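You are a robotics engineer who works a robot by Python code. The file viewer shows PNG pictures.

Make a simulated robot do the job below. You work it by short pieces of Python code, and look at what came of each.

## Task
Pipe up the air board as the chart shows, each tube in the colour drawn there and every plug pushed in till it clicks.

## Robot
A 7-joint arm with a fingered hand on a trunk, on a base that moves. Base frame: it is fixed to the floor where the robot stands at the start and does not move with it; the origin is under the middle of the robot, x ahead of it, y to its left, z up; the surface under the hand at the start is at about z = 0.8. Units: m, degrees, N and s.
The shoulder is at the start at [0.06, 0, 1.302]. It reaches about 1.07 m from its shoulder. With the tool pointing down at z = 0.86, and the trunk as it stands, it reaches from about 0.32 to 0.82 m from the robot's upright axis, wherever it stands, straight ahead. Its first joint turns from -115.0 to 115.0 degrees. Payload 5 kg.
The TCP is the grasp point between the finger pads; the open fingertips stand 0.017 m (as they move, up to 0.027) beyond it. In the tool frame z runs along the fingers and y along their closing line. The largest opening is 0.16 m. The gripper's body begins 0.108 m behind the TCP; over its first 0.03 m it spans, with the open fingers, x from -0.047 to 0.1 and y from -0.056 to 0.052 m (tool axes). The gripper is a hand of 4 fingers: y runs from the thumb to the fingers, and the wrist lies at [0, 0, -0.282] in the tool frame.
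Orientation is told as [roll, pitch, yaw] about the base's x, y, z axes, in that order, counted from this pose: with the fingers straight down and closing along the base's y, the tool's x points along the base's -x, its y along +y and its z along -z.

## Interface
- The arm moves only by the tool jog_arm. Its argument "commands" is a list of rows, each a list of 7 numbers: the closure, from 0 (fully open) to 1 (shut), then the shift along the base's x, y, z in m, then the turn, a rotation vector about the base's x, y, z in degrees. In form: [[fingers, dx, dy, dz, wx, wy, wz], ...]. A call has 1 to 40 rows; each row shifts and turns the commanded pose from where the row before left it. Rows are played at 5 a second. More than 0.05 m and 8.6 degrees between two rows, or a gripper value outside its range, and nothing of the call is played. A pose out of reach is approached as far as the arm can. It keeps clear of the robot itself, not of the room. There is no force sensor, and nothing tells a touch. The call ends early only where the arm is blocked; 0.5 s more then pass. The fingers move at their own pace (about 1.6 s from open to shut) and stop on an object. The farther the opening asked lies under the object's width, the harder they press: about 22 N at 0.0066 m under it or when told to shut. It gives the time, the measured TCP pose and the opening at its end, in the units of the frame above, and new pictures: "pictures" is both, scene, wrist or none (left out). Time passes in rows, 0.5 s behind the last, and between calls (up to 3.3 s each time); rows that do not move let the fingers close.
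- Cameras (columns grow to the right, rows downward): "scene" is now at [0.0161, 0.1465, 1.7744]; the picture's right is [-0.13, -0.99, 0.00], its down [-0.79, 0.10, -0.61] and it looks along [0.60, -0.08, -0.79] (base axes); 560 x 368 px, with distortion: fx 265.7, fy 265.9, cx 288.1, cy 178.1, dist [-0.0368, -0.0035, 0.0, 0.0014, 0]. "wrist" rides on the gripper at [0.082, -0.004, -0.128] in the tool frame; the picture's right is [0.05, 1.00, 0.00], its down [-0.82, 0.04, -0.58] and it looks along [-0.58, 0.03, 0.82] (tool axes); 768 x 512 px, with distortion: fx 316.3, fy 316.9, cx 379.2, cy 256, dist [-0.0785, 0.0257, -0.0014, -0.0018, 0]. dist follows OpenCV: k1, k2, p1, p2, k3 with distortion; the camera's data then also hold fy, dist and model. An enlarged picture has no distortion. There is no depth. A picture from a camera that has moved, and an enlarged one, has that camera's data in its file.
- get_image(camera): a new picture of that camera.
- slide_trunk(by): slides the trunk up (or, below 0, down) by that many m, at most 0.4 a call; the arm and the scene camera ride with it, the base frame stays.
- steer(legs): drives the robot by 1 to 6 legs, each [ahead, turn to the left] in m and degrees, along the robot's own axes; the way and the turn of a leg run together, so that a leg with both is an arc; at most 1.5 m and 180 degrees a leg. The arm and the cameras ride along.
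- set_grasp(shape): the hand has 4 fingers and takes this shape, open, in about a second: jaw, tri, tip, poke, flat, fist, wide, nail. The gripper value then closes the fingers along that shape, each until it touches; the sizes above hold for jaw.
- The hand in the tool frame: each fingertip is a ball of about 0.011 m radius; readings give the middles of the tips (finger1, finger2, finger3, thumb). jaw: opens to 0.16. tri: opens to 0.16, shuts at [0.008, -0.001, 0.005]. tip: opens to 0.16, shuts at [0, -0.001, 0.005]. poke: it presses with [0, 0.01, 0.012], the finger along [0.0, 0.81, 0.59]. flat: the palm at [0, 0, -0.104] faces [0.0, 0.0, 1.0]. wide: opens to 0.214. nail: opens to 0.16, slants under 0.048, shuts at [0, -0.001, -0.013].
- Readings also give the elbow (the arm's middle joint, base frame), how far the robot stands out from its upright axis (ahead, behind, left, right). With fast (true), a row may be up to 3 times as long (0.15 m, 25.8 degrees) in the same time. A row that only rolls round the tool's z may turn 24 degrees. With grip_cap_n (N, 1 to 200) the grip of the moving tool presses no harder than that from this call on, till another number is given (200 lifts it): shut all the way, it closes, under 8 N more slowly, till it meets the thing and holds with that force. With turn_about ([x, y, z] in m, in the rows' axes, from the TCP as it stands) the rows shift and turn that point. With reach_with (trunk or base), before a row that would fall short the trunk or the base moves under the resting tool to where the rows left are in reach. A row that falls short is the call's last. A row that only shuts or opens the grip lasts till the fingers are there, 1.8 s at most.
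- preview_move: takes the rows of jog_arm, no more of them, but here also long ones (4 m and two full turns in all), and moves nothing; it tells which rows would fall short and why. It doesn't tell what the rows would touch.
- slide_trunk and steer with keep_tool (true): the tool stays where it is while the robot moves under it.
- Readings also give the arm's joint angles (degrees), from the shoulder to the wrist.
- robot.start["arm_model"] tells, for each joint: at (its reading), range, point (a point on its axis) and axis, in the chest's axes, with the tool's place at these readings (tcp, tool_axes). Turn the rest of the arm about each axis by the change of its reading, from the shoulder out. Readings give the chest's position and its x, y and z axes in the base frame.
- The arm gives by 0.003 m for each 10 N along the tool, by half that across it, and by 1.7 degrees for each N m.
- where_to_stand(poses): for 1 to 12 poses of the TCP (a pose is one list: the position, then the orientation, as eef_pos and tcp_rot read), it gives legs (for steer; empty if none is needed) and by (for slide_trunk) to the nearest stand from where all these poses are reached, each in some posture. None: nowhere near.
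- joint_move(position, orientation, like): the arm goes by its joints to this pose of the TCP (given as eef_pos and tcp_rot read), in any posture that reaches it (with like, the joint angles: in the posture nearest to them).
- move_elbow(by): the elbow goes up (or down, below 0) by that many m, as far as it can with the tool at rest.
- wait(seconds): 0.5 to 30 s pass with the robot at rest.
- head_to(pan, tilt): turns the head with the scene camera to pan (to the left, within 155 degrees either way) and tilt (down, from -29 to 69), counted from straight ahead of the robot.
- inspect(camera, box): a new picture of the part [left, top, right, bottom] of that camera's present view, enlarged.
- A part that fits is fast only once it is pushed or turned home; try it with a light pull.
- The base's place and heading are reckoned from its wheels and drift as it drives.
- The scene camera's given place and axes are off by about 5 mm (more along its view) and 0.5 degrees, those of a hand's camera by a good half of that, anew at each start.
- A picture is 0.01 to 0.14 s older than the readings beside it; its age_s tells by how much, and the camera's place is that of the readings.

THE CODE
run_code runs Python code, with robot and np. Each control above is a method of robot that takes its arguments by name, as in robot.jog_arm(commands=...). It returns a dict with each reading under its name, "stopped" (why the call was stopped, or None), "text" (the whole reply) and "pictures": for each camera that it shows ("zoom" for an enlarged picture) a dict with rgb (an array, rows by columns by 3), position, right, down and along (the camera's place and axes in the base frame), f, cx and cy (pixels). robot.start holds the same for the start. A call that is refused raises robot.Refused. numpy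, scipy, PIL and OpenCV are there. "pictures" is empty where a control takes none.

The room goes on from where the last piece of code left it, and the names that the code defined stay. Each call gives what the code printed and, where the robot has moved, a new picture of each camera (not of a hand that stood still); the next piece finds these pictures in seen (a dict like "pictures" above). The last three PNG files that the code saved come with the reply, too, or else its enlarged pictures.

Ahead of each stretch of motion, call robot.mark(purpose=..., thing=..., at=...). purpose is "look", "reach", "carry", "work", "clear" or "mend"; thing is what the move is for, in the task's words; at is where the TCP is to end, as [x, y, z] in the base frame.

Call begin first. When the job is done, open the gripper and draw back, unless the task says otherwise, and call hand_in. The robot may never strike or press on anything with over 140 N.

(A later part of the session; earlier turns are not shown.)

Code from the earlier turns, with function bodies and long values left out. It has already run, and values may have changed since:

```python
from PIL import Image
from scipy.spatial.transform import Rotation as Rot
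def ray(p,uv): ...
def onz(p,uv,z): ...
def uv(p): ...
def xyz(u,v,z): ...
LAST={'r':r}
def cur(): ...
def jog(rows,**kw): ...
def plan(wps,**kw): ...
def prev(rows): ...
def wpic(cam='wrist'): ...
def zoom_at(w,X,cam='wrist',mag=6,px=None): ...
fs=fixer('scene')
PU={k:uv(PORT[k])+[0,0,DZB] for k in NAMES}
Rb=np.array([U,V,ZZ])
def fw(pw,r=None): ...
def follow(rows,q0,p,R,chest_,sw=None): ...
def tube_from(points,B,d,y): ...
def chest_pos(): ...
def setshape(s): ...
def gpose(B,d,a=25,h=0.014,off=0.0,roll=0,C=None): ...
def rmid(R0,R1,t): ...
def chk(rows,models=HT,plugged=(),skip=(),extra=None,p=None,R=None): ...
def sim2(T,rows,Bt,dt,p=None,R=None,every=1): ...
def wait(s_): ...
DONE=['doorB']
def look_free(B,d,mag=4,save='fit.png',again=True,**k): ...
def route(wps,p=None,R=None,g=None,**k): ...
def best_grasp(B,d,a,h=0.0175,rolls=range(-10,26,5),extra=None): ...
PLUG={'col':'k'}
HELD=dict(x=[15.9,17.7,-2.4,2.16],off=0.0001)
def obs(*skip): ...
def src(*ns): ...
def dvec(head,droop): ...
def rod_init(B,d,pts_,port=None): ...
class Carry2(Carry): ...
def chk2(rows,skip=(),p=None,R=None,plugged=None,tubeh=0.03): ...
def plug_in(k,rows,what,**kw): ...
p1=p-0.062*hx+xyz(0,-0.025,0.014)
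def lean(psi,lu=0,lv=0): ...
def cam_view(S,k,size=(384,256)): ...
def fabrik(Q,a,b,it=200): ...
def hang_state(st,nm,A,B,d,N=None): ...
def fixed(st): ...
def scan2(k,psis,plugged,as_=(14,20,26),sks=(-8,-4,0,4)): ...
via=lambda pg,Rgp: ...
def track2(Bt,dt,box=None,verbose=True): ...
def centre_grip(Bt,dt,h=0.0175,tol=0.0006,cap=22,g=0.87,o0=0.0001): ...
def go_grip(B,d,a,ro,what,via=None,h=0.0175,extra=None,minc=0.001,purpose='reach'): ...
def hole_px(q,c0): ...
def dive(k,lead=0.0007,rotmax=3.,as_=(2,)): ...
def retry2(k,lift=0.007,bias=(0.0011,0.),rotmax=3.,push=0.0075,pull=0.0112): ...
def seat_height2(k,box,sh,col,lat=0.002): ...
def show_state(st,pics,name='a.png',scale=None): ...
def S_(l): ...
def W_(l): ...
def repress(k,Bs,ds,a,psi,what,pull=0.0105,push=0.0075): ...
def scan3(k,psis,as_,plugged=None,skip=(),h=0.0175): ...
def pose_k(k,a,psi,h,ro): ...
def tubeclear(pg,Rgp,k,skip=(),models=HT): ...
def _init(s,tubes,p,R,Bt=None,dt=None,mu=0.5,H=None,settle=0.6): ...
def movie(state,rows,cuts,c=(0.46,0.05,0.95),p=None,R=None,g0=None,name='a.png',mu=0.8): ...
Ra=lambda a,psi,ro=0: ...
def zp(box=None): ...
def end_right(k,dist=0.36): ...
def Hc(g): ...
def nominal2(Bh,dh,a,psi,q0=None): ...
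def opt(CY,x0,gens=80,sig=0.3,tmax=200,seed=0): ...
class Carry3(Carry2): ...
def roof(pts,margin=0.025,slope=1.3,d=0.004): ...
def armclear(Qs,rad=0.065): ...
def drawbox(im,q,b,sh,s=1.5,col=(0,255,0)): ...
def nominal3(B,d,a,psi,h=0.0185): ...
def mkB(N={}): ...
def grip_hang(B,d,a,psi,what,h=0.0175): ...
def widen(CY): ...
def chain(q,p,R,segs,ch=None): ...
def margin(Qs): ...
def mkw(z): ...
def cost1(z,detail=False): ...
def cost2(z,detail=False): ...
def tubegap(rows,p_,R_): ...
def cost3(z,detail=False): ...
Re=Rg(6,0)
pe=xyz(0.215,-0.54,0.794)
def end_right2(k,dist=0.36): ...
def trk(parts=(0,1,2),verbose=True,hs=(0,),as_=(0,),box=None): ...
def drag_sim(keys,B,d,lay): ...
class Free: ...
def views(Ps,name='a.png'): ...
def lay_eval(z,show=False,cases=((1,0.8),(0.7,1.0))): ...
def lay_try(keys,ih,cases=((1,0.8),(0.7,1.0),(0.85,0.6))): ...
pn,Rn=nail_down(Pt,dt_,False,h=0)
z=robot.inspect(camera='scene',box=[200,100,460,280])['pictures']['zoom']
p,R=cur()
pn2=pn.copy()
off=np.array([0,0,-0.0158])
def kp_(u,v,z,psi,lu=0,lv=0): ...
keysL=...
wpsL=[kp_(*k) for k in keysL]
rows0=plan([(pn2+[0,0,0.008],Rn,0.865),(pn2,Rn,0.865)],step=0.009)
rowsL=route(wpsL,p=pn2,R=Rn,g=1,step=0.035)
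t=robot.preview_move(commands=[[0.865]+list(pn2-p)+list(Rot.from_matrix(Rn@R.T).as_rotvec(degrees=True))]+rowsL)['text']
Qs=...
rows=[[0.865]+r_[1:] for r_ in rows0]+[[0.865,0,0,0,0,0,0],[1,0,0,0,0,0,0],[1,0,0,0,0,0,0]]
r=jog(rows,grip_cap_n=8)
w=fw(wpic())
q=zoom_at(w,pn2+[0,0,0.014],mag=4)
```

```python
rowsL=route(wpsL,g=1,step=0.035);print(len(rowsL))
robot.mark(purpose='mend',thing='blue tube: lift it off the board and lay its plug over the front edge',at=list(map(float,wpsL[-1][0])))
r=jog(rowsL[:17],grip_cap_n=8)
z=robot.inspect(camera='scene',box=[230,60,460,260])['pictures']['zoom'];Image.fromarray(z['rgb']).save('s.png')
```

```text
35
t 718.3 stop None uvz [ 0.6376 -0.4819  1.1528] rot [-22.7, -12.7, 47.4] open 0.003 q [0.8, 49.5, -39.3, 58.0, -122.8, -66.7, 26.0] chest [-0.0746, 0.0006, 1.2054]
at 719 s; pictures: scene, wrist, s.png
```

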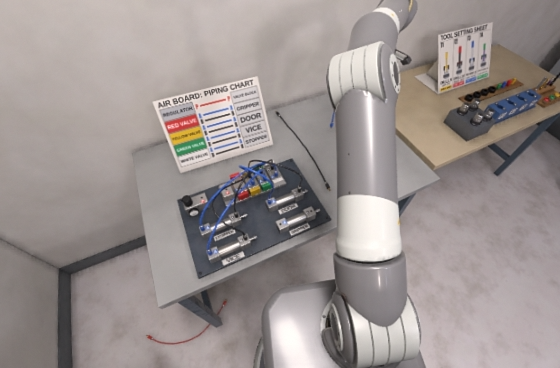

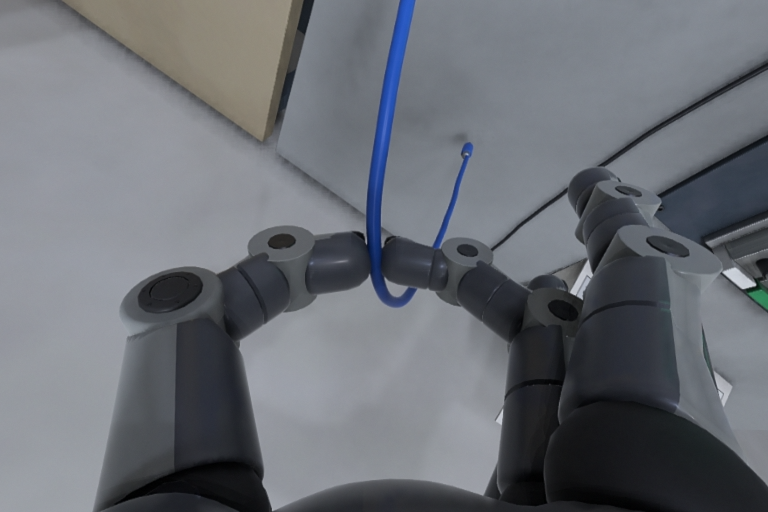

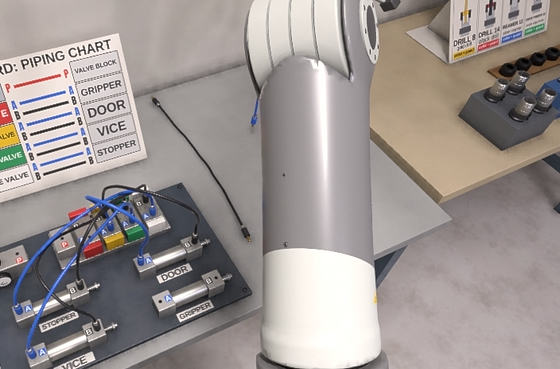

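```python
r=jog(rowsL[17:],grip_cap_n=8)
z=robot.inspect(camera='scene',box=[300,60,500,260])['pictures']['zoom'];Image.fromarray(z['rgb']).save('s.png')
```

```text
t 724.4 stop None uvz [ 0.3552 -0.4576  0.8083] rot [2.6, 0.0, 10.9] open 0.003 q [10.5, 62.9, -34.3, 88.3, -118.5, -54.1, 28.0] chest [-0.0776, 0.0007, 1.2049]
at 725 s; pictures: scene, wrist, s.png
```

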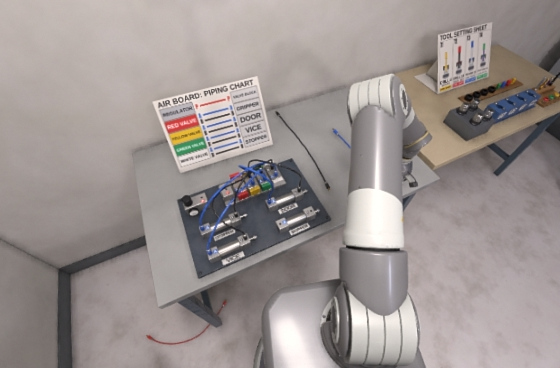

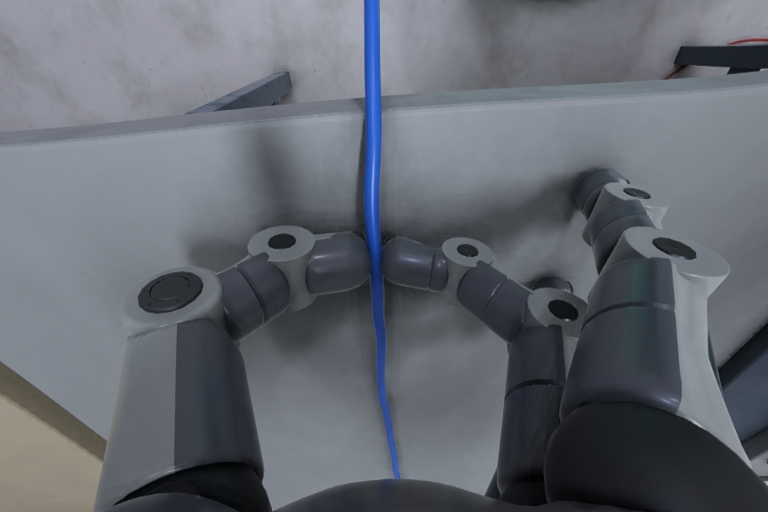

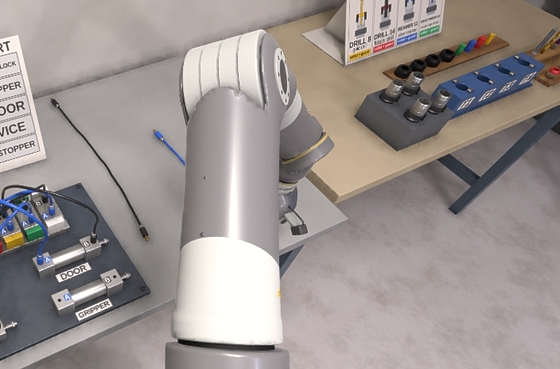

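```python
sc=fs(seen['scene']);print('far',uv(onz(sc,335,131,0.807)) if True else '')
p,R=cur()
pe=xyz(0.218,-0.440,0.800);Re=lean(-8)
robot.mark(purpose='reach',thing='blue plug over the front edge',at=list(map(float,pe)))
rows=[[1,0,0,-0.007,0,0,0],[0.8,0,0,0,0,0,0]]
p1=p+[0,0,-0.007]
rows+=route([(xyz(0.335,-0.455,0.822),Re,0.75),(xyz(0.27,-0.446,0.825),Re,0.65),(pe,Re,0.6)],p=p1,R=R,g=0.8,step=0.025)
t=prev(rows)
if 'every row' in t:
    r=jog(rows,grip_cap_n=12)
    setshape('tip');wait(0.5)
```

```text
Traceback (most recent call last):
  File "code386", line 1, in <module>
    sc=fs(seen['scene']);print('far',uv(onz(sc,335,131,0.807)) if True else '')
                                        ~~~^^^^^^^^^^^^^^^^^^
TypeError: onz() takes 3 positional arguments but 4 were given
at 725 s; pictures: none, as the robot has not moved
```

```python
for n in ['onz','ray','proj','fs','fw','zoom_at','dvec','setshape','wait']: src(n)
p,R=cur()
pe=xyz(0.218,-0.440,0.800);Re=lean(-8)
robot.mark(purpose='reach',thing='blue plug over the front edge',at=list(map(float,pe)))
rows=[[1,0,0,-0.007,0,0,0],[0.8,0,0,0,0,0,0]]
p1=p+[0,0,-0.007]
rows+=route([(xyz(0.335,-0.455,0.822),Re,0.75),(xyz(0.27,-0.446,0.825),Re,0.65),(pe,Re,0.6)],p=p1,R=R,g=0.8,step=0.025)
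t=prev(rows)
if 'every row' in t:
    r=jog(rows,grip_cap_n=12)
    setshape('tip');wait(0.5)
```

```text
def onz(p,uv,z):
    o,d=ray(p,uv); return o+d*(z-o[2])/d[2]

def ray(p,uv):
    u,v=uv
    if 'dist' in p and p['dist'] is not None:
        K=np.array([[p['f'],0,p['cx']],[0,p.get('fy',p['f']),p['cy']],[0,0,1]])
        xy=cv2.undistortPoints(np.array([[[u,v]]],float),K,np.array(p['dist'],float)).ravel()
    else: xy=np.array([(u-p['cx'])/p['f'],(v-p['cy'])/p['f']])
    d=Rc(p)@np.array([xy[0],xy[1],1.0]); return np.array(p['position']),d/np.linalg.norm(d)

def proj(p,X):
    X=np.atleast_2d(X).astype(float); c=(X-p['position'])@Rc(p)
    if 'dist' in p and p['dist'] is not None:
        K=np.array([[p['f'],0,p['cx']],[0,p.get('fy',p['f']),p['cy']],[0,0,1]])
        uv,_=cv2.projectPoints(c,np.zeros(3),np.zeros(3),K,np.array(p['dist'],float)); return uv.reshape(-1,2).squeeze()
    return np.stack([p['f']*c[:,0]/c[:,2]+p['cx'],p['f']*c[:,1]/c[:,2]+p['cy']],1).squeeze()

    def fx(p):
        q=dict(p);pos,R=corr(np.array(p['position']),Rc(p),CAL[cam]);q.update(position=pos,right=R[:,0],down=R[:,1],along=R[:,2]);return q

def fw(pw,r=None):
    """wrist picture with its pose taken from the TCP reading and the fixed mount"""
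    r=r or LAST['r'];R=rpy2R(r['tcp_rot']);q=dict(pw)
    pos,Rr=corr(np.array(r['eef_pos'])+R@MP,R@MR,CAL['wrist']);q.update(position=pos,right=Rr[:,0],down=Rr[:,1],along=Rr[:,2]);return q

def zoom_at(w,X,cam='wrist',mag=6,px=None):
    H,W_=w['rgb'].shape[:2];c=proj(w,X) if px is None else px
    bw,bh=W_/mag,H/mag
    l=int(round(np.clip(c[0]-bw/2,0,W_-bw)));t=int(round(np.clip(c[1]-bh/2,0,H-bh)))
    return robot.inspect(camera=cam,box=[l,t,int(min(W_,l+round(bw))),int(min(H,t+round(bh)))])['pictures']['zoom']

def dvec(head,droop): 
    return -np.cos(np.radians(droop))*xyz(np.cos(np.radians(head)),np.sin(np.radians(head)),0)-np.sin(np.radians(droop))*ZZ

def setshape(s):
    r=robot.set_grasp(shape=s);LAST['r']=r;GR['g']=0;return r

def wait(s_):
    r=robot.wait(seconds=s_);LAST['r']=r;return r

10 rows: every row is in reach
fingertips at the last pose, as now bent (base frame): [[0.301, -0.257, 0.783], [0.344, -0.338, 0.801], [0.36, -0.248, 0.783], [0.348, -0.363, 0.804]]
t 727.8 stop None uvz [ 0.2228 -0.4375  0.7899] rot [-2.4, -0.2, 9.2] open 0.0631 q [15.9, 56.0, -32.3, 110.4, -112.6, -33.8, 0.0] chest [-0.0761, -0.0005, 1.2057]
at 729 s; pictures: scene, wrist
```

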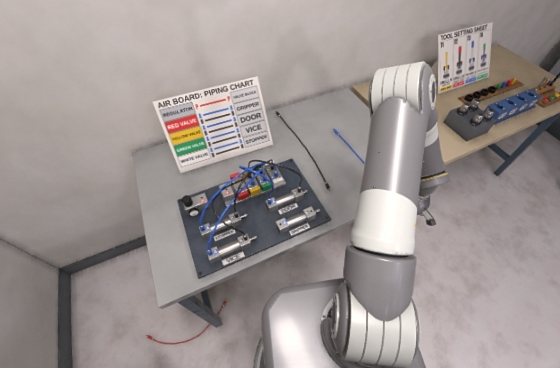

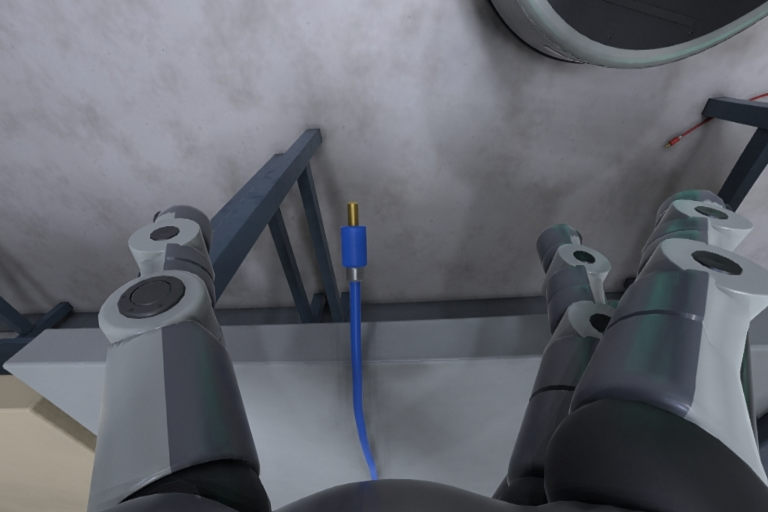

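```python
print(LAST['r']['eef_pos'],LAST['r']['tcp_rot'],uv(cur()[0]))
PLUG['col']='b'
w=fw(wpic());o,dd=ray(w,(354,228))
# depth from the body's width (26 px for 14.6 mm)
Bg=o+dd*(316.3*0.0146/26.0);print(uv(Bg))
res=look_free(Bg,dvec(-8,35))
if res: 
    B,d,q,s=res;print(best_grasp(B,d,22,rolls=range(-10,41,5)))
sc=fs(seen['scene']);print('far',uv(onz(sc,(335,131),0.807)))
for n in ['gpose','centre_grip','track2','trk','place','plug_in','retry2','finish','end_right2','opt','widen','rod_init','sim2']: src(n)
```

```text
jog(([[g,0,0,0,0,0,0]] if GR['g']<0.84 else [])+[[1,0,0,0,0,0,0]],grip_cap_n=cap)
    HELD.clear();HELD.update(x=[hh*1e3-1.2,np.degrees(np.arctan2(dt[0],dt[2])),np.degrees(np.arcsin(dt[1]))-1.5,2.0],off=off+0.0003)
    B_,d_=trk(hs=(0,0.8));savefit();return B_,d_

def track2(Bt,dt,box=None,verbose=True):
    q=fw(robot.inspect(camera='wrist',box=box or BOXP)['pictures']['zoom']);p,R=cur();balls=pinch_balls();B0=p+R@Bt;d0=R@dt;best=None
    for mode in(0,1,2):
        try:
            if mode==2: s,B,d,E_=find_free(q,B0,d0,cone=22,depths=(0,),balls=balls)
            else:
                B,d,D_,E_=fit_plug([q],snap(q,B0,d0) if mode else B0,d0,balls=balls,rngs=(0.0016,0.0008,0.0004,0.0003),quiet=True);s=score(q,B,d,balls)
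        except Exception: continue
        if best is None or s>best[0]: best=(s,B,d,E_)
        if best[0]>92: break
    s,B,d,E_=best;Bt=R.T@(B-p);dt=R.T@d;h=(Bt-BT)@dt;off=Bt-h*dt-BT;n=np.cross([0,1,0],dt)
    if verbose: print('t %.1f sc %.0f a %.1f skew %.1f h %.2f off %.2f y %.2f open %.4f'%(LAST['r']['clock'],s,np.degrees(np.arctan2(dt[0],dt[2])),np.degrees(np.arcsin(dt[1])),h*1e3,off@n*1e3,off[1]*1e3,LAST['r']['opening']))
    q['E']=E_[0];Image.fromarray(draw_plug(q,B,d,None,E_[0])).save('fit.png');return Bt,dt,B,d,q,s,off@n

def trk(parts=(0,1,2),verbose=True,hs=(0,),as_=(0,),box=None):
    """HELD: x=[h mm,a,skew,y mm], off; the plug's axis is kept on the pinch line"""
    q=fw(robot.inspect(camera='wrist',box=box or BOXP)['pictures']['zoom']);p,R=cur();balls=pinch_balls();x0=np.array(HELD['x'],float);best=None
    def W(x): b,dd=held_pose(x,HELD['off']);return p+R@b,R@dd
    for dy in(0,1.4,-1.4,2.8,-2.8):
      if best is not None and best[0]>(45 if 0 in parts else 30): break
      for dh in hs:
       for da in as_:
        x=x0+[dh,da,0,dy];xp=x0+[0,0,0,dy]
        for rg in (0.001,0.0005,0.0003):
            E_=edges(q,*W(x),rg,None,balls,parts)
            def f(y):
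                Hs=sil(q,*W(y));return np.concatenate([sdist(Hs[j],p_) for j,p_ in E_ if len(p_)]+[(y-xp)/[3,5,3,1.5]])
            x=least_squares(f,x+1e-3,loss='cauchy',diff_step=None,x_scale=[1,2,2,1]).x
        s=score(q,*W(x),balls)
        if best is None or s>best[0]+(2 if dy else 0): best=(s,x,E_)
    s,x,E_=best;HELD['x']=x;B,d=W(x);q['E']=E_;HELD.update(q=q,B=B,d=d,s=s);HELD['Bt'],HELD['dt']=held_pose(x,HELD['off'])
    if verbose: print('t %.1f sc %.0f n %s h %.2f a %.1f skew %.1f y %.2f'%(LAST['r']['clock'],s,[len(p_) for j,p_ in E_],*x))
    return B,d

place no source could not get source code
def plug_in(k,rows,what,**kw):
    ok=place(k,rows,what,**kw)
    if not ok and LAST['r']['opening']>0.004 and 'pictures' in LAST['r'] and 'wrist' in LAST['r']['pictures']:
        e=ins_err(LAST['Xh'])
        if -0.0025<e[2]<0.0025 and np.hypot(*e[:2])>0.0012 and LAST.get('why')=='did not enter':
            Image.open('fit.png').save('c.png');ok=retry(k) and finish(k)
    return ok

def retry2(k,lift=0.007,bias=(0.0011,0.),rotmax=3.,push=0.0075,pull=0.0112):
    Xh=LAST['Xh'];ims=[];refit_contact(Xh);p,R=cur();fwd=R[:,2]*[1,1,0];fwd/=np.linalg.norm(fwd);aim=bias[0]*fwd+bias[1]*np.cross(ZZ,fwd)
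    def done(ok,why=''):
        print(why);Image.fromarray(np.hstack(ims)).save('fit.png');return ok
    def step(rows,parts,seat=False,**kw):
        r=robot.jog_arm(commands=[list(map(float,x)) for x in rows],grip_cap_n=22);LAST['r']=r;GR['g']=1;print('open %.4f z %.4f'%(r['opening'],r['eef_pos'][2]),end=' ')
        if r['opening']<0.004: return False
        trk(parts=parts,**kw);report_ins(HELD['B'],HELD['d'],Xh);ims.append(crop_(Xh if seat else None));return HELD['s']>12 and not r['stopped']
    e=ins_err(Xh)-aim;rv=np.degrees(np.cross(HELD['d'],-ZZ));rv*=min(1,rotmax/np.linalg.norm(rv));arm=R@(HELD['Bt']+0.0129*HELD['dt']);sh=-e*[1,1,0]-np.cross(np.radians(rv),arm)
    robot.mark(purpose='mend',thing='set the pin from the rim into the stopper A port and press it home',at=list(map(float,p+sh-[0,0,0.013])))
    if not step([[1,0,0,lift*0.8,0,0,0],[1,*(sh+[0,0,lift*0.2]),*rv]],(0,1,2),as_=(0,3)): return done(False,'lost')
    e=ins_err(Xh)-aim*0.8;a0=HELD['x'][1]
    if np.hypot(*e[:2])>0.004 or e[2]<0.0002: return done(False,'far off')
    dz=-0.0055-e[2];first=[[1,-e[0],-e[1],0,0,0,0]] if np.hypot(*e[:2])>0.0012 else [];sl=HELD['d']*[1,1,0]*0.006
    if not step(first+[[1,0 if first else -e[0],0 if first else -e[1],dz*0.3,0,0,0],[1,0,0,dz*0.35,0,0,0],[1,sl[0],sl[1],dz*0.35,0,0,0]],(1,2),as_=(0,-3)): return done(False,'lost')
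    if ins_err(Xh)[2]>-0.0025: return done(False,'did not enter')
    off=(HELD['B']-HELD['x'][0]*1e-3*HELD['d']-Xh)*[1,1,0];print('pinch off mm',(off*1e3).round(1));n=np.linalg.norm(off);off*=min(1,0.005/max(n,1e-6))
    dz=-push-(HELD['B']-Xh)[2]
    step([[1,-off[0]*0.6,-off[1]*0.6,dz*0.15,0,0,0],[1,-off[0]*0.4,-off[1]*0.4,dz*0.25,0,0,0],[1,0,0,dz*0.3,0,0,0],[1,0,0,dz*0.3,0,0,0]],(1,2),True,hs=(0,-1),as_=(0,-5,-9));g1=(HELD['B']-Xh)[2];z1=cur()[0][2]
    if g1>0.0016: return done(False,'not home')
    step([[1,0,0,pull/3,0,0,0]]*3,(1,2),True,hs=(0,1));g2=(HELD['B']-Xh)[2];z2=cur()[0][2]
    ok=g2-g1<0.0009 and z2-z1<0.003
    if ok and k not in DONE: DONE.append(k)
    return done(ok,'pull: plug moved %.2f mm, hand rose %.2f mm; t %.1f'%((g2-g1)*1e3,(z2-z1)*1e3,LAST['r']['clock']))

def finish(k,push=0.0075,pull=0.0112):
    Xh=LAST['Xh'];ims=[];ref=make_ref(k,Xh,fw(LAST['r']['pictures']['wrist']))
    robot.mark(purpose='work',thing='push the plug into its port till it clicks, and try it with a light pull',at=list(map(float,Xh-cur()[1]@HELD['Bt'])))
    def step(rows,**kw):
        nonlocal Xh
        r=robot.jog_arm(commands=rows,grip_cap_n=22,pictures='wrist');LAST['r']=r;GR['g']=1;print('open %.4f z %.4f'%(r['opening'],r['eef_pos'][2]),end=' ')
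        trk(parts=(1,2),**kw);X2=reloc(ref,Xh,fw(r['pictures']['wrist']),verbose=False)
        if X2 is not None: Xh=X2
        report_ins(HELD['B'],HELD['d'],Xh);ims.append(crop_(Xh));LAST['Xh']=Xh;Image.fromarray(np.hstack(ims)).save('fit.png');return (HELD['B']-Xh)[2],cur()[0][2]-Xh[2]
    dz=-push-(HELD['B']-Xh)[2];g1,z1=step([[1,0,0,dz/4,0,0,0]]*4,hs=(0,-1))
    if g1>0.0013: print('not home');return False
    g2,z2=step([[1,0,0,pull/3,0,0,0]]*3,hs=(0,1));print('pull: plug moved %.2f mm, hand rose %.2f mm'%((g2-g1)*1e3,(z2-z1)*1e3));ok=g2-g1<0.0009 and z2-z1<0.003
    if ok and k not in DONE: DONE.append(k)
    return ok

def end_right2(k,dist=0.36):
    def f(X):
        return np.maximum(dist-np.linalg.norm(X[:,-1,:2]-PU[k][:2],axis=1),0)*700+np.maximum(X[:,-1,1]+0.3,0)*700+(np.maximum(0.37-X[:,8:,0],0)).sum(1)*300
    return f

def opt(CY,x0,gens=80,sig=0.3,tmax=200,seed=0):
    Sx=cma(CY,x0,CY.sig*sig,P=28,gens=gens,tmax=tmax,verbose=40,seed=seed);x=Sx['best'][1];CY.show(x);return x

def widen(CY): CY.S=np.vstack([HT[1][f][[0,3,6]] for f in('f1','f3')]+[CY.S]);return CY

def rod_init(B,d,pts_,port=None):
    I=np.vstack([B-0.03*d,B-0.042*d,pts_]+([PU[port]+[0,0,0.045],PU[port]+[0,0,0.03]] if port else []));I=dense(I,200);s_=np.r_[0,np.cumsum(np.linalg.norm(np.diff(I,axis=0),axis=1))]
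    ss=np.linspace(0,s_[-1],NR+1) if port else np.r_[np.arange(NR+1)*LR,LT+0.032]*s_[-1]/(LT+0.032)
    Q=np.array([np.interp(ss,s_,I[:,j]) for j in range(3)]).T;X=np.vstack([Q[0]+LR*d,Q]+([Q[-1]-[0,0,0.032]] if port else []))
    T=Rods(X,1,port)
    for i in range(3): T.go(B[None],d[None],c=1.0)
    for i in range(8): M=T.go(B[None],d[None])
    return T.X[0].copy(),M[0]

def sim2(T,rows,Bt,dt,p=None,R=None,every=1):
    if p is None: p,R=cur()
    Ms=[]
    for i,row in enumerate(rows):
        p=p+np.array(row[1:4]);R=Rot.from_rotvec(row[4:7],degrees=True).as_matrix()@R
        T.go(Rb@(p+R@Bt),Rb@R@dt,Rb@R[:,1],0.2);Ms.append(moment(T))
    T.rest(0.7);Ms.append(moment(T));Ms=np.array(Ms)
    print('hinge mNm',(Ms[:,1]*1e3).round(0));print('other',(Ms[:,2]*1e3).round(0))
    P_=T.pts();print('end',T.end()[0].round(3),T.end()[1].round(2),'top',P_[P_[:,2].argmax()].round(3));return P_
at 729 s; pictures: fit.png
```

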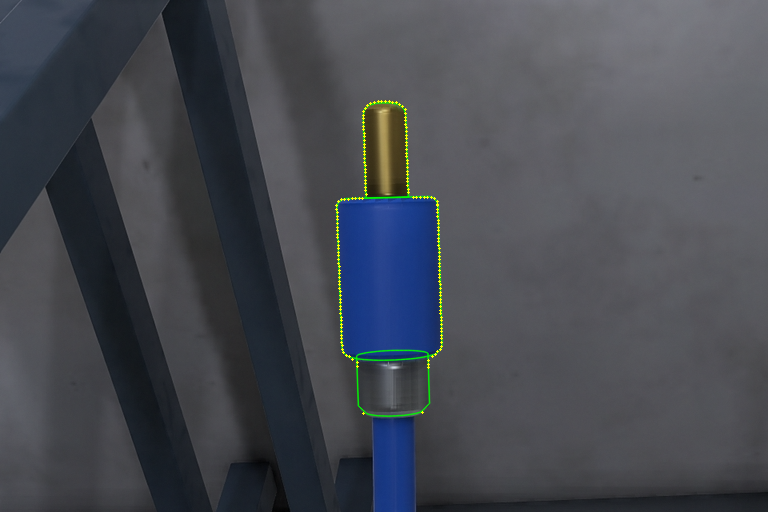

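```python
print(uv(cur()[0]),uv(Bg),uv(B),Rb@d,s,'psi',np.degrees(np.arctan2(-(Rb@d)[1],-(Rb@d)[0])),'droop',np.degrees(np.arcsin(-d[2])))
print(best_grasp(B,d,22,rolls=range(-10,41,5)))
print('far',uv(onz(sc,(335,131),0.807)))
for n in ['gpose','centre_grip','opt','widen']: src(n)
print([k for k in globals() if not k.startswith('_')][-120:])
```

```text
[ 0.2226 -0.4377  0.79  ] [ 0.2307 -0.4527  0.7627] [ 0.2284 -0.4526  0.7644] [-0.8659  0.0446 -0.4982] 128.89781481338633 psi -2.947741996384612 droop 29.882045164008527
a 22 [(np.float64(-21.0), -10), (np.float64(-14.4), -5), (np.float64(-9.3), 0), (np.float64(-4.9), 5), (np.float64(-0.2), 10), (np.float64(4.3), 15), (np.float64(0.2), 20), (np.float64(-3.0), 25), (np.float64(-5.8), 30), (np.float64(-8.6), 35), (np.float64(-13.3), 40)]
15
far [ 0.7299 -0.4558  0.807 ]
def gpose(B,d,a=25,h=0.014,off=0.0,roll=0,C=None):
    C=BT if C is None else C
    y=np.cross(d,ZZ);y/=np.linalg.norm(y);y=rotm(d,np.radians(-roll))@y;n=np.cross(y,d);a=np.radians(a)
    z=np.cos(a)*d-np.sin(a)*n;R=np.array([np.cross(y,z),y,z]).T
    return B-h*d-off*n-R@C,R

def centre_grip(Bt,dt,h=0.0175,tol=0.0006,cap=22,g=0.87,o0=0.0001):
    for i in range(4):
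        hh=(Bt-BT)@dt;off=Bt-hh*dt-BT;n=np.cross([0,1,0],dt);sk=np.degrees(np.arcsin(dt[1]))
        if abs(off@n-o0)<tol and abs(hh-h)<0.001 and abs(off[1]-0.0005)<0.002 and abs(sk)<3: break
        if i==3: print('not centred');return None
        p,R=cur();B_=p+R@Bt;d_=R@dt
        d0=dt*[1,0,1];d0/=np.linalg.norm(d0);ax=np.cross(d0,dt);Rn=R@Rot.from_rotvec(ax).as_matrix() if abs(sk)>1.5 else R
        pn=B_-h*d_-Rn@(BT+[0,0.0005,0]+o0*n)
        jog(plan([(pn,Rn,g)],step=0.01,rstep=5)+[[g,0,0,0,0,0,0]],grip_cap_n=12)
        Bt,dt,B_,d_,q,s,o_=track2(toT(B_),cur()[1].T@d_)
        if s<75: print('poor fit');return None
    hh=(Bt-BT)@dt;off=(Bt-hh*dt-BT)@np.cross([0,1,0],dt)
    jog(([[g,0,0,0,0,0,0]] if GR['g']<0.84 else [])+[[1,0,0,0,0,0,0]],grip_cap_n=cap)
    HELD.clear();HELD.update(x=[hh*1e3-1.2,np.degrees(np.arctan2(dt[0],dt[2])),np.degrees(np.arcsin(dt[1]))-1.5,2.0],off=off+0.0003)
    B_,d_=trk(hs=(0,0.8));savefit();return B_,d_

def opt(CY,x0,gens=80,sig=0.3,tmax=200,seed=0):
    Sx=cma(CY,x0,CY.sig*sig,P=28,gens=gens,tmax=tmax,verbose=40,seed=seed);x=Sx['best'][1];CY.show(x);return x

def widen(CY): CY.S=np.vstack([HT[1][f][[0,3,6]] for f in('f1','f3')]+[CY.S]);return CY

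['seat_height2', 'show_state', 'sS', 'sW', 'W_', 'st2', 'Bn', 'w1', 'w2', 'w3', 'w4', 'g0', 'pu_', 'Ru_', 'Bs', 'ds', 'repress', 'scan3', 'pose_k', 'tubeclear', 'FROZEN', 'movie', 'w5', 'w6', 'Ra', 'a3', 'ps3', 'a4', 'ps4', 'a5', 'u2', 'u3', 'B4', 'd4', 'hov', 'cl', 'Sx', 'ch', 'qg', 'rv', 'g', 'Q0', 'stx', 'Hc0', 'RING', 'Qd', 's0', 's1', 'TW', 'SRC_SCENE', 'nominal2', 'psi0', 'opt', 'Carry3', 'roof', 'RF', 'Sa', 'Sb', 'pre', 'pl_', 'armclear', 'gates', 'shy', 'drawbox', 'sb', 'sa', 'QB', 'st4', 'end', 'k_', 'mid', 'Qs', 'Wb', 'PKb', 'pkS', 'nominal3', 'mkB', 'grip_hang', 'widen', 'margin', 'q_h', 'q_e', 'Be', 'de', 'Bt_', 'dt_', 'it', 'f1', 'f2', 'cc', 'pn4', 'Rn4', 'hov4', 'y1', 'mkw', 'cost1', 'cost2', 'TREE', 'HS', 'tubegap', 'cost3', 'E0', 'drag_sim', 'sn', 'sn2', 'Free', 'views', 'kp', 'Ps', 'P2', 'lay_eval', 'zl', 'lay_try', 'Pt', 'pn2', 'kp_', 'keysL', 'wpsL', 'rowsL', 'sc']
at 729 s; pictures: none, as the robot has not moved
```

```python
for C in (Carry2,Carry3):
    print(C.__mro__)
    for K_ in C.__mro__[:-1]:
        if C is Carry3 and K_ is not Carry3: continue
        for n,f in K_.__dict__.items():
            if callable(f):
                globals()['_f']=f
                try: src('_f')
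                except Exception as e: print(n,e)
```

```text
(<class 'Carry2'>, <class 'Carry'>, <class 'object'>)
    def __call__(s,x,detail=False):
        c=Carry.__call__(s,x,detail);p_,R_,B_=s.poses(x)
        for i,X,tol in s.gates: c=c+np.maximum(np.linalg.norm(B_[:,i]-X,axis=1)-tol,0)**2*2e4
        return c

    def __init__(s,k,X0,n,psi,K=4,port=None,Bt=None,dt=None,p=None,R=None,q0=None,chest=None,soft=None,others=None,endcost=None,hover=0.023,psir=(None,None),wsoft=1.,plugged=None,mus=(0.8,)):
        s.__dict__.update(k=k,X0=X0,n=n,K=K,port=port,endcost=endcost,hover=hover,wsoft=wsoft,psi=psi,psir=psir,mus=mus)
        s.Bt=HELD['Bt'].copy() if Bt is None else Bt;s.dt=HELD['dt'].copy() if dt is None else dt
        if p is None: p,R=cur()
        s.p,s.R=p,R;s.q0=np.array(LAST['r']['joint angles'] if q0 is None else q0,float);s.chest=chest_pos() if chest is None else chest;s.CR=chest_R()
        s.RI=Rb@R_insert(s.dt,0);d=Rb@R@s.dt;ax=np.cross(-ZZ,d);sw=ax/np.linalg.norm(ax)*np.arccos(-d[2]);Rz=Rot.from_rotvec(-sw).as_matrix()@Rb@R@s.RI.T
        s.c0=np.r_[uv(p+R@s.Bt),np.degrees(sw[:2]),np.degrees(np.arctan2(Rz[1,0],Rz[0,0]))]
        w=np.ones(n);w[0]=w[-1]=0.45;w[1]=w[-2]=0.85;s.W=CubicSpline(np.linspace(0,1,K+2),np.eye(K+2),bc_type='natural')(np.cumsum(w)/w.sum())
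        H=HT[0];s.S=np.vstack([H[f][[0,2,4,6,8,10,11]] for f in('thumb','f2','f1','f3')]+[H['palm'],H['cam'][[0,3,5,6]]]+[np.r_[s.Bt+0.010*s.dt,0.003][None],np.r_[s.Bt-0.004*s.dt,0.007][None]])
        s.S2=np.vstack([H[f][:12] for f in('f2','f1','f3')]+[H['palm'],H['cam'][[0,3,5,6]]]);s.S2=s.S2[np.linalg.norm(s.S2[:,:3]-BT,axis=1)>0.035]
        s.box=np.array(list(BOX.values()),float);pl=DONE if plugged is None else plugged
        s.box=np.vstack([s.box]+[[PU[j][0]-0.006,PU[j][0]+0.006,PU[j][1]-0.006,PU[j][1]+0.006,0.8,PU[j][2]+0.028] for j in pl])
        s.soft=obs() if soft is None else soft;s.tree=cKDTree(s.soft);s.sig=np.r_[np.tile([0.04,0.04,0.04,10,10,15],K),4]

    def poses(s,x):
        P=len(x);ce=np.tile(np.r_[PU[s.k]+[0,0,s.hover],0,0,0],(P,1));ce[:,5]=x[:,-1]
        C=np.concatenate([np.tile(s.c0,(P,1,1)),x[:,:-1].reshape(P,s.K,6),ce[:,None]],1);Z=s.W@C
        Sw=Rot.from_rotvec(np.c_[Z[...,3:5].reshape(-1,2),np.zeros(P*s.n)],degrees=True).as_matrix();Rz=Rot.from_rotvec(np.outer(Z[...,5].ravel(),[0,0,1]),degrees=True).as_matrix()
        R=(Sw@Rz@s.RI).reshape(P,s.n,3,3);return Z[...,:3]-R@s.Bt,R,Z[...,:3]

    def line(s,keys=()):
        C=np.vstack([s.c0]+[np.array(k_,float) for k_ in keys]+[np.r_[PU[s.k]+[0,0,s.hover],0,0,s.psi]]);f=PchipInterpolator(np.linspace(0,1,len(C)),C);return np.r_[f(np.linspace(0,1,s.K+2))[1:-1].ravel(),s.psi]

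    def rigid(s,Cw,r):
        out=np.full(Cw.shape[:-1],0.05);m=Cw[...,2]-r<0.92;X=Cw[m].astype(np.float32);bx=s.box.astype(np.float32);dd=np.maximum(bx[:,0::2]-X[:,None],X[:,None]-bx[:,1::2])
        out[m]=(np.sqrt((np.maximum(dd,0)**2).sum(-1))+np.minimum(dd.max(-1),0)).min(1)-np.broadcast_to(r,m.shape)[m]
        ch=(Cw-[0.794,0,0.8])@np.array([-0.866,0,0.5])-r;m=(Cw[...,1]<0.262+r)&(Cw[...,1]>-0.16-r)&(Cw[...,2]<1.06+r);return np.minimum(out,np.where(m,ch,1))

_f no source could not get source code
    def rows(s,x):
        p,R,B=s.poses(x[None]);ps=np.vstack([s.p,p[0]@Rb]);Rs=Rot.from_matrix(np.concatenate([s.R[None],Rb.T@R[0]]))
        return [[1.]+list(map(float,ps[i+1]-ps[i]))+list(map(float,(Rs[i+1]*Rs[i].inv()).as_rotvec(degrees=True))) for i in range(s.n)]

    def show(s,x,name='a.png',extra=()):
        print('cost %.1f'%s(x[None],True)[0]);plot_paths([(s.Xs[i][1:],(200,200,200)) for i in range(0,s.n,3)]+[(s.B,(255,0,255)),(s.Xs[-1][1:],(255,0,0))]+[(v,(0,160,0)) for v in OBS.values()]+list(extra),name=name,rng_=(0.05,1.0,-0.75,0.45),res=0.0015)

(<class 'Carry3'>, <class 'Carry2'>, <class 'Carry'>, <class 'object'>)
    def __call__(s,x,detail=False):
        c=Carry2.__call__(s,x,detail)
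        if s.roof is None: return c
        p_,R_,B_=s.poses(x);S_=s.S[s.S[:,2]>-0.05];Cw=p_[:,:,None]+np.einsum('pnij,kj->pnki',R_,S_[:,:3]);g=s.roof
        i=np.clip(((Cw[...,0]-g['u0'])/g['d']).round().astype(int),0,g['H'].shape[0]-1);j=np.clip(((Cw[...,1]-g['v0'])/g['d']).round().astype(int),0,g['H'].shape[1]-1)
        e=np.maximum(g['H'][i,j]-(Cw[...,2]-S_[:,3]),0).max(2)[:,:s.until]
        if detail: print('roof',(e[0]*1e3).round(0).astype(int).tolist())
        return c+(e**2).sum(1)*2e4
at 729 s; pictures: none, as the robot has not moved
```

```python
import time
pg,Rgp=gpose(B,d,22,h=0.0175,roll=15);p,R=cur()
rws=route([(0.45*p+0.55*pg+0.006*Rgp[:,0],rmid(R,Rgp,0.4),0.7),(pg,Rgp,0.86)],step=0.022,rstep=6.5)
qg=follow(rws,LAST['r']['joint angles'],p,R,chest_pos())[-1];print(qg.round(0))
lay=np.array([[0.29,-0.456,0.800],[0.33,-0.458,0.804],[0.45,-0.465,0.803],[0.6,-0.462,0.803],[0.73,-0.456,0.807]])
X0=rod_init(uv(B),Rb@d,lay)[0]
Bt0=Rgp.T@(B-pg);dt0=Rgp.T@d
t0=time.time()
CY=widen(Carry2('gripA',X0,17,33,K=4,psir=(15,50),endcost=end_right2('gripA'),wsoft=4.,Bt=Bt0,dt=dt0,p=pg,R=Rgp,q0=qg[:7]));CY.wcross=0;CY.gates=()
x=opt(CY,CY.line([(0.25,-0.46,0.81,9,55,20),(0.29,-0.35,0.86,21,52,38),(0.32,-0.22,0.9,28,34,39),(0.36,-0.09,0.9,21,14,33)]),gens=80,tmax=100)
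print(x[:-1].reshape(-1,6).round(3),x[-1],time.time()-t0)
```

```text
[   7.   82.  -42.   68. -133.  -86.   46.    1.]
40 15.43 15.64 s 0.34 | 80 15.13 15.19 s 0.14 | {'rate': 0.0, 'len': 4.9, 'joints': 0.0, 'rigid': 0.0, 'soft': 0.0, 'hinge': 0.1, 'other': 10.1, 'hand': 0.0, 'cross': 0.0, 'end': 0.0, 'psi': 0.0}
hinge 5 4 3 3 2 2 2 2 3 3 3 2 1 0 -1 -1 -1 -1 -1 -1 -1
other -2 -3 -5 -6 -7 -9 -10 -12 -13 -16 -17 -18 -19 -20 -20 -21 -21 -17 -17 -17 -17
rigid 9 9 13 17 19 26 38 50 50 50 41 42 47 39 25 16 11
soft 35 35 35 35 35 35 35 35 35 35 35 35 35 35 35 35 35
tube-hand 29 29 30 30 31 31 32 32 33 34 34 35 35 35 35 35 35
tube-tube 50 50 50 50 50 50 50 50 50 50 50 50 48 31 18 9 6 4 3 3 2
q min [ -14.   26.  -41.   68. -133. -103.  -53.] max [ 10.  81. -10. 144. -74. -25.  45.] end [-14.  26. -10. 144. -74. -25. -53.] psi 39 length 0.51 end [ 0.633 -0.354  0.803]
[[ 0.26 -0.39  0.81  6.25 58.61 26.49]
 [ 0.3  -0.31  0.85 18.48 46.11 35.13]
 [ 0.34 -0.19  0.88 26.04 36.79 40.26]
 [ 0.35 -0.07  0.9  18.41 16.98 41.18]]
cost 15.1
[[ 0.256 -0.393  0.809  6.254 58.606 26.488]
 [ 0.304 -0.307  0.847 18.485 46.105 35.132]
 [ 0.336 -0.189  0.884 26.037 36.788 40.259]
 [ 0.35  -0.071  0.9   18.407 16.981 41.176]] 39.234697337336755 62.200873613357544
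at 729 s; pictures: a.png
```

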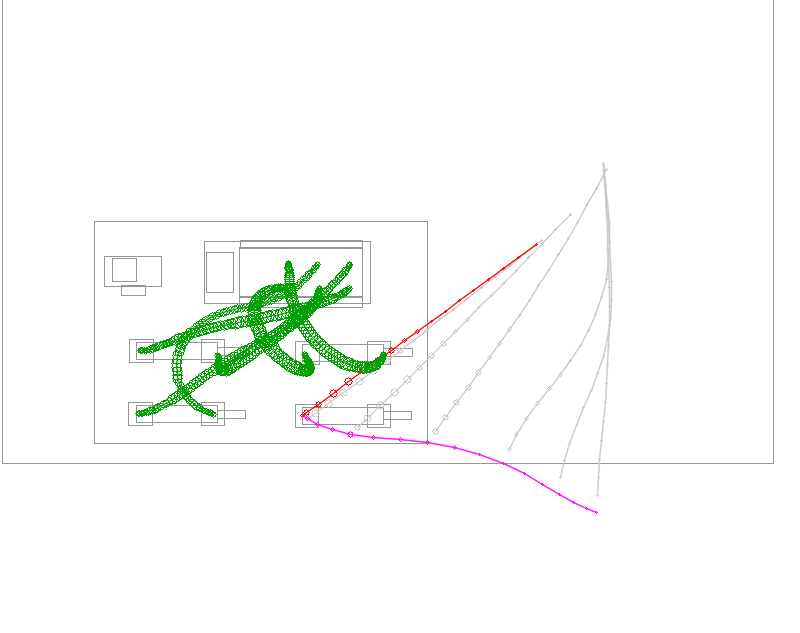

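```python
def end_right3(k,head=-72,dist=0.36):
    f0=end_right2(k,dist)
    def f(X):
        e=X[:,-1,:2]-PU[k][:2];h=np.degrees(np.arctan2(e[:,1],e[:,0]))
        return f0(X)+np.maximum(h-head,0)*3
    return f
t0=time.time()
CY=widen(Carry2('gripA',X0,20,33,K=4,psir=(15,50),endcost=end_right3('gripA'),wsoft=4.,Bt=Bt0,dt=dt0,p=pg,R=Rgp,q0=qg[:7]));CY.wcross=0;CY.gates=()
x=opt(CY,CY.line([(0.12,-0.42,0.81,5,60,10),(0.10,-0.28,0.87,15,55,25),(0.2,-0.13,0.92,25,40,35),(0.32,-0.04,0.91,18,17,36)]),gens=100,tmax=150)
print(x[:-1].reshape(-1,6).round(3),x[-1],time.time()-t0)
```

```text
40 15.10 17.72 s 0.63 | 80 11.85 12.41 s 0.50 | {'rate': 0.0, 'len': 6.9, 'joints': 0.1, 'rigid': 0.0, 'soft': 0.0, 'hinge': 0.3, 'other': 3.7, 'hand': 0.0, 'cross': 0.0, 'end': 0.0, 'psi': 0.0}
hinge 5 4 3 3 3 3 3 3 2 1 1 0 -1 -1 -1 -1 -2 -2 -3 -3 -3 -3 -3 -2
other -3 -5 -6 -6 -6 -7 -8 -9 -11 -12 -14 -15 -16 -15 -14 -13 -12 -11 -10 -10 -8 -8 -8 -9
rigid 15 24 18 18 27 42 50 50 50 50 50 50 50 50 50 50 40 22 11 11
soft 35 35 35 35 35 35 35 35 35 35 35 35 35 35 35 35 35 35 35 35
tube-hand 30 25 19 16 16 17 18 19 22 27 33 34 34 33 33 32 32 32 31 31
tube-tube 50 50 50 50 50 50 50 50 50 50 50 50 50 50 50 50 50 47 41 40 42 41 39 34
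q min [ -13.   26.  -42.   71. -135.  -89.  -55.] max [  6.  82.  -6. 144. -73. -23.  45.] end [-10.  26.  -6. 144. -73. -23. -55.] psi 38 length 0.69 end [ 0.494 -0.386  0.801]
[[ 0.15 -0.31  0.78 11.45 67.86 25.04]
 [ 0.11 -0.16  0.83 24.52 64.31 38.55]
 [ 0.15 -0.03  0.88 21.63 44.74 44.76]
 [ 0.27  0.01  0.88 12.3  22.78 41.91]]
cost 11.1
[[ 0.15  -0.314  0.776 11.449 67.856 25.037]
 [ 0.108 -0.157  0.828 24.519 64.31  38.55 ]
 [ 0.15  -0.033  0.876 21.628 44.743 44.763]
 [ 0.267  0.01   0.876 12.296 22.776 41.907]] 37.931007801078835 90.67400598526001
at 729 s; pictures: a.png
```

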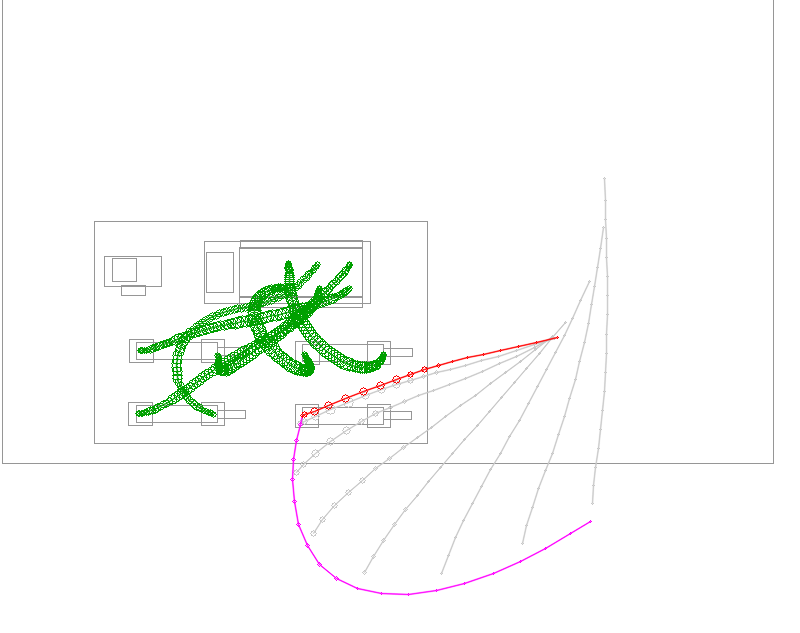

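```python
xg=x.copy();rowsC=CY.rows(xg)
print(len(rws),len(rowsC))
t=prev(rws+rowsC)
chk2(rowsC,p=pg,R=Rgp);chk(rowsC,extra=obs(),p=pg,R=Rgp)
print(np.round([np.linalg.norm(r_[1:4]) for r_ in rowsC],3),np.round([np.linalg.norm(r_[4:7]) for r_ in rowsC],1))
T=tube_from(lay,uv(B),Rb@d,Rb@Rgp[:,1]);P_=sim2(T,rowsC,Bt0,dt0,p=pg,R=Rgp)
print(P_[::3].round(3))
```

```text
8 20
28 rows: every row is in reach
fingertips at the last pose, as now bent (base frame): [[0.233, 0.153, 0.898], [0.282, 0.163, 0.889], [0.264, 0.199, 0.921], [0.433, 0.059, 0.892]]
 rigid 8 21 18 18 27 42 60 77 96 115 118 113 108 99 81 61 40 28 29 30 ('palm', 'table')
8 21 18 17 27 42 59 77 95 115 116 110 105 96 78 57 36 26 28 29 ('f3', 'table')
[0.019 0.035 0.042 0.043 0.044 0.045 0.046 0.045 0.043 0.04  0.037 0.034 0.033 0.033 0.033 0.031 0.028 0.027 0.022 0.012] [2.3 4.3 5.2 5.6 6.3 6.8 6.6 6.  5.5 5.8 6.2 6.4 6.4 6.4 6.5 6.7 6.9 7.1 6.1 3.2]
hinge mNm [ 2.  3.  3.  3.  3.  3.  3.  2.  2.  1.  1.  0. -0. -1. -0. -0.  0.  0.  0. -0. -1.]
other [ -2.  -2.  -3.  -4.  -5.  -6.  -7.  -9. -10. -12. -13. -15. -16. -16. -15. -14. -14. -14. -13. -13. -12.]
end [ 0.48  -0.384  0.807] [-0.07 -0.97 -0.24] top [ 0.413 -0.059  0.972]
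[[ 0.376 -0.003  0.904]
 [ 0.392 -0.026  0.958]
 [ 0.424 -0.077  0.972]
 [ 0.452 -0.128  0.951]
 [ 0.471 -0.175  0.914]
 [ 0.482 -0.223  0.875]
 [ 0.485 -0.276  0.842]
 [ 0.483 -0.335  0.819]]
at 729 s; pictures: scene, wrist
```

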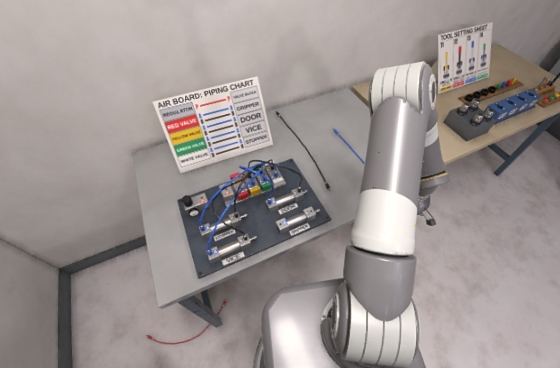

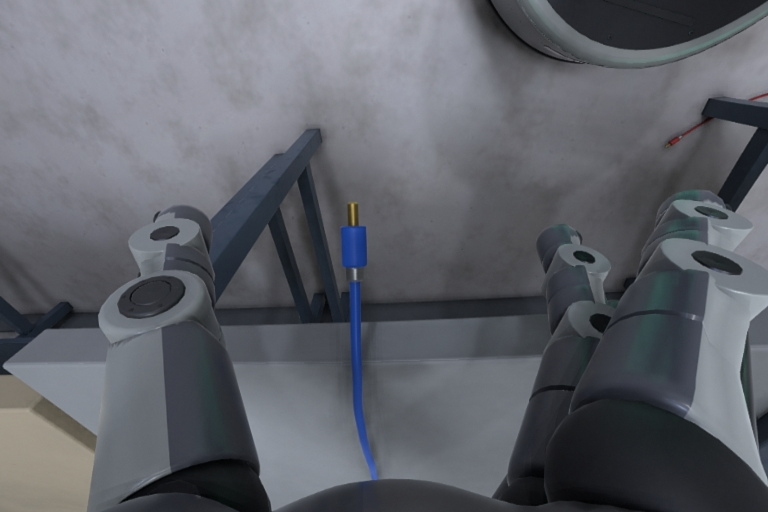

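```python
res=go_grip(B,d,22,15,'blue plug for gripper A')
print(res, LAST['r']['opening'],HELD.get('x'))
```

```text
9 rows: every row is in reach
fingertips at the last pose, as now bent (base frame): [[0.314, -0.256, 0.836], [0.334, -0.276, 0.793], [0.355, -0.23, 0.8], [0.404, -0.44, 0.755]]
23 24 23 21 18 13 7 4 4 ('f3', 'table')
t 731.4 stop None uvz [ 0.2441 -0.4536  0.7789] rot [15.9, 36.3, 32.2] open 0.0405 q [7.0, 82.6, -43.0, 68.2, -132.5, -86.4, 45.6] chest [-0.0759, -0.0006, 1.2056]
t 732.0 sc 126 a 21.7 skew -0.2 h 17.53 off -0.83 y 1.00 open 0.0237
t 732.6 stop None uvz [ 0.245  -0.4529  0.7773] rot [15.8, 36.2, 32.1] open 0.022 q [6.9, 82.6, -43.0, 68.2, -132.4, -86.3, 45.6] chest [-0.076, -0.0006, 1.2056]
t 732.6 sc 124 a 22.0 skew -0.9 h 17.04 off 0.62 y 0.07 open 0.0220
t 734.1 stop None uvz [ 0.2449 -0.453   0.7773] rot [15.8, 36.2, 32.1] open 0.0115 q [7.0, 82.6, -43.0, 68.3, -132.5, -86.3, 45.6] chest [-0.076, -0.0007, 1.2056]
t 734.1 sc 79 n [35, 47, 16] h 16.79 a 23.4 skew -1.7 y 1.49
(array([ 0.3566, -0.359 ,  0.765 ]), array([-0.8347, -0.2631, -0.4838])) 0.0115 [16.7926 23.4448 -1.7251  1.4878]
at 734 s; pictures: scene, wrist, fit.png
```

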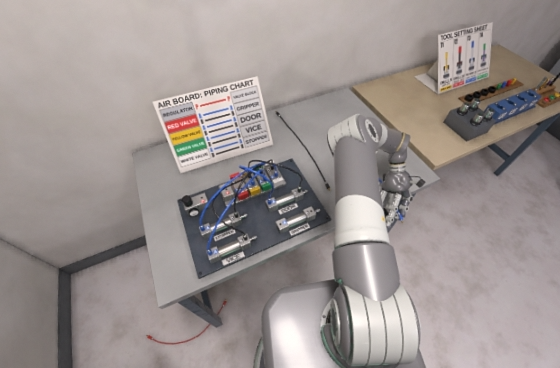

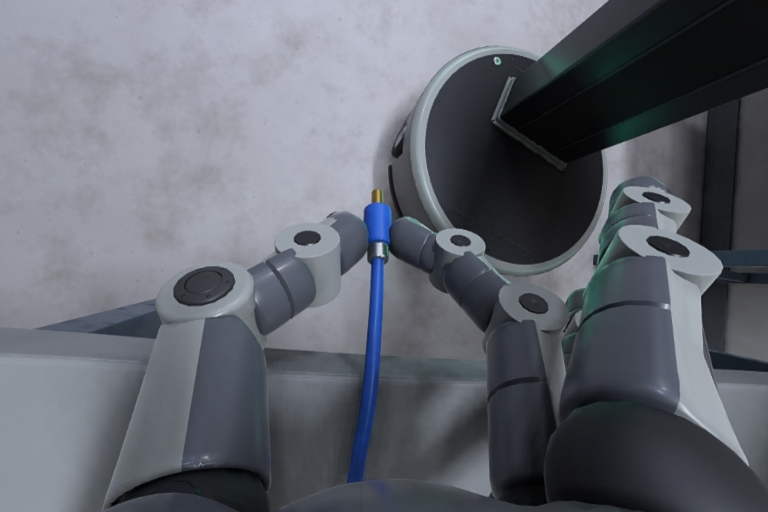

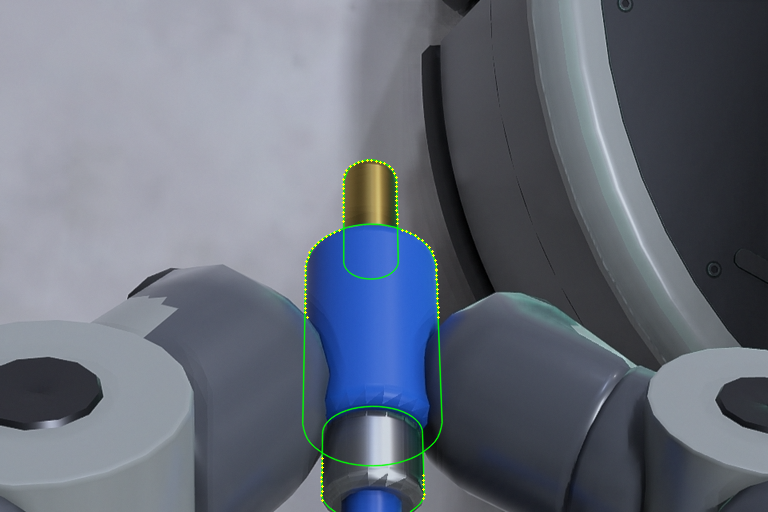

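```python
CY=widen(Carry2('gripA',X0,20,33,K=4,psir=(15,50),endcost=end_right3('gripA'),wsoft=4.));CY.wcross=0;CY.gates=()
rows=CY.rows(xg)
mx=max(np.linalg.norm(r_[1:4]) for r_ in rows),max(np.linalg.norm(r_[4:7]) for r_ in rows);print(mx)
if mx[0]<0.05 and mx[1]<8.6:
    ok=plug_in('gripA',rows,'blue tube to gripper port A');print(ok,DONE)
```

```text
(np.float64(0.04572065120417255), np.float64(7.078831355276955))
t 738.6 stop None uvz [ 0.373  -0.0057  0.8945] rot [2.2, -23.4, 55.4] open 0.0111 q [-7.2, 26.8, -5.4, 143.0, -76.8, -25.9, -51.3] chest [-0.0763, 0.0012, 1.2067]
t 738.6 sc 75 n [35, 47, 13] h 16.57 a 23.6 skew -1.5 y 1.47
seen ['gripA'] shift [ 0.95 -1.   -0.05] sd [0.6  0.96 1.12] chi 0.2
tip-hole fwd -0.66 left 2.23 up 10.41 | tilt pin fwd -0.1 left 0.6 | gap 23.31
t 739.5 sc 75 n [36, 47, 15] h 16.54 a 23.9 skew -1.5 y 1.48
tip-hole fwd 1.37 left -1.18 up 3.46 | tilt pin fwd -0.4 left 0.6 | gap 16.36
t 740.0 sc 72 n [36, 47, 14] h 16.52 a 24.1 skew -1.5 y 1.47
tip-hole fwd -0.01 left -0.25 up 1.25 | tilt pin fwd -0.6 left 0.6 | gap 14.15
t 740.9 sc 59 n [45, 14] h 16.28 a 23.2 skew -1.4 y 1.49
tip-hole fwd -0.03 left -0.02 up -3.26 | tilt pin fwd 0.3 left 0.7 | gap 9.64
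t 741.9 sc 37 n [36, 10] h 14.78 a 22.8 skew -1.5 y 1.66
tip-hole fwd -0.12 left 0.03 up -13.55 | tilt pin fwd 0.9 left 0.1 | gap -0.65
t 743.1 sc 46 n [44, 15] h 16.56 a 21.5 skew -1.4 y 1.54
tip-hole fwd 0.29 left 0.08 up -13.70 | tilt pin fwd 1.7 left 0.4 | gap -0.80
pull: plug moved -0.15 mm, hand rose 1.67 mm; t 743.1
True ['doorB', 'grnB', 'viceB', 'viceA', 'whtB', 'stopB', 'whtA', 'grnA', 'stopA', 'doorA', 'yelA', 'yelB', 'gripA']
at 743 s; pictures: scene, wrist, fit.png
```

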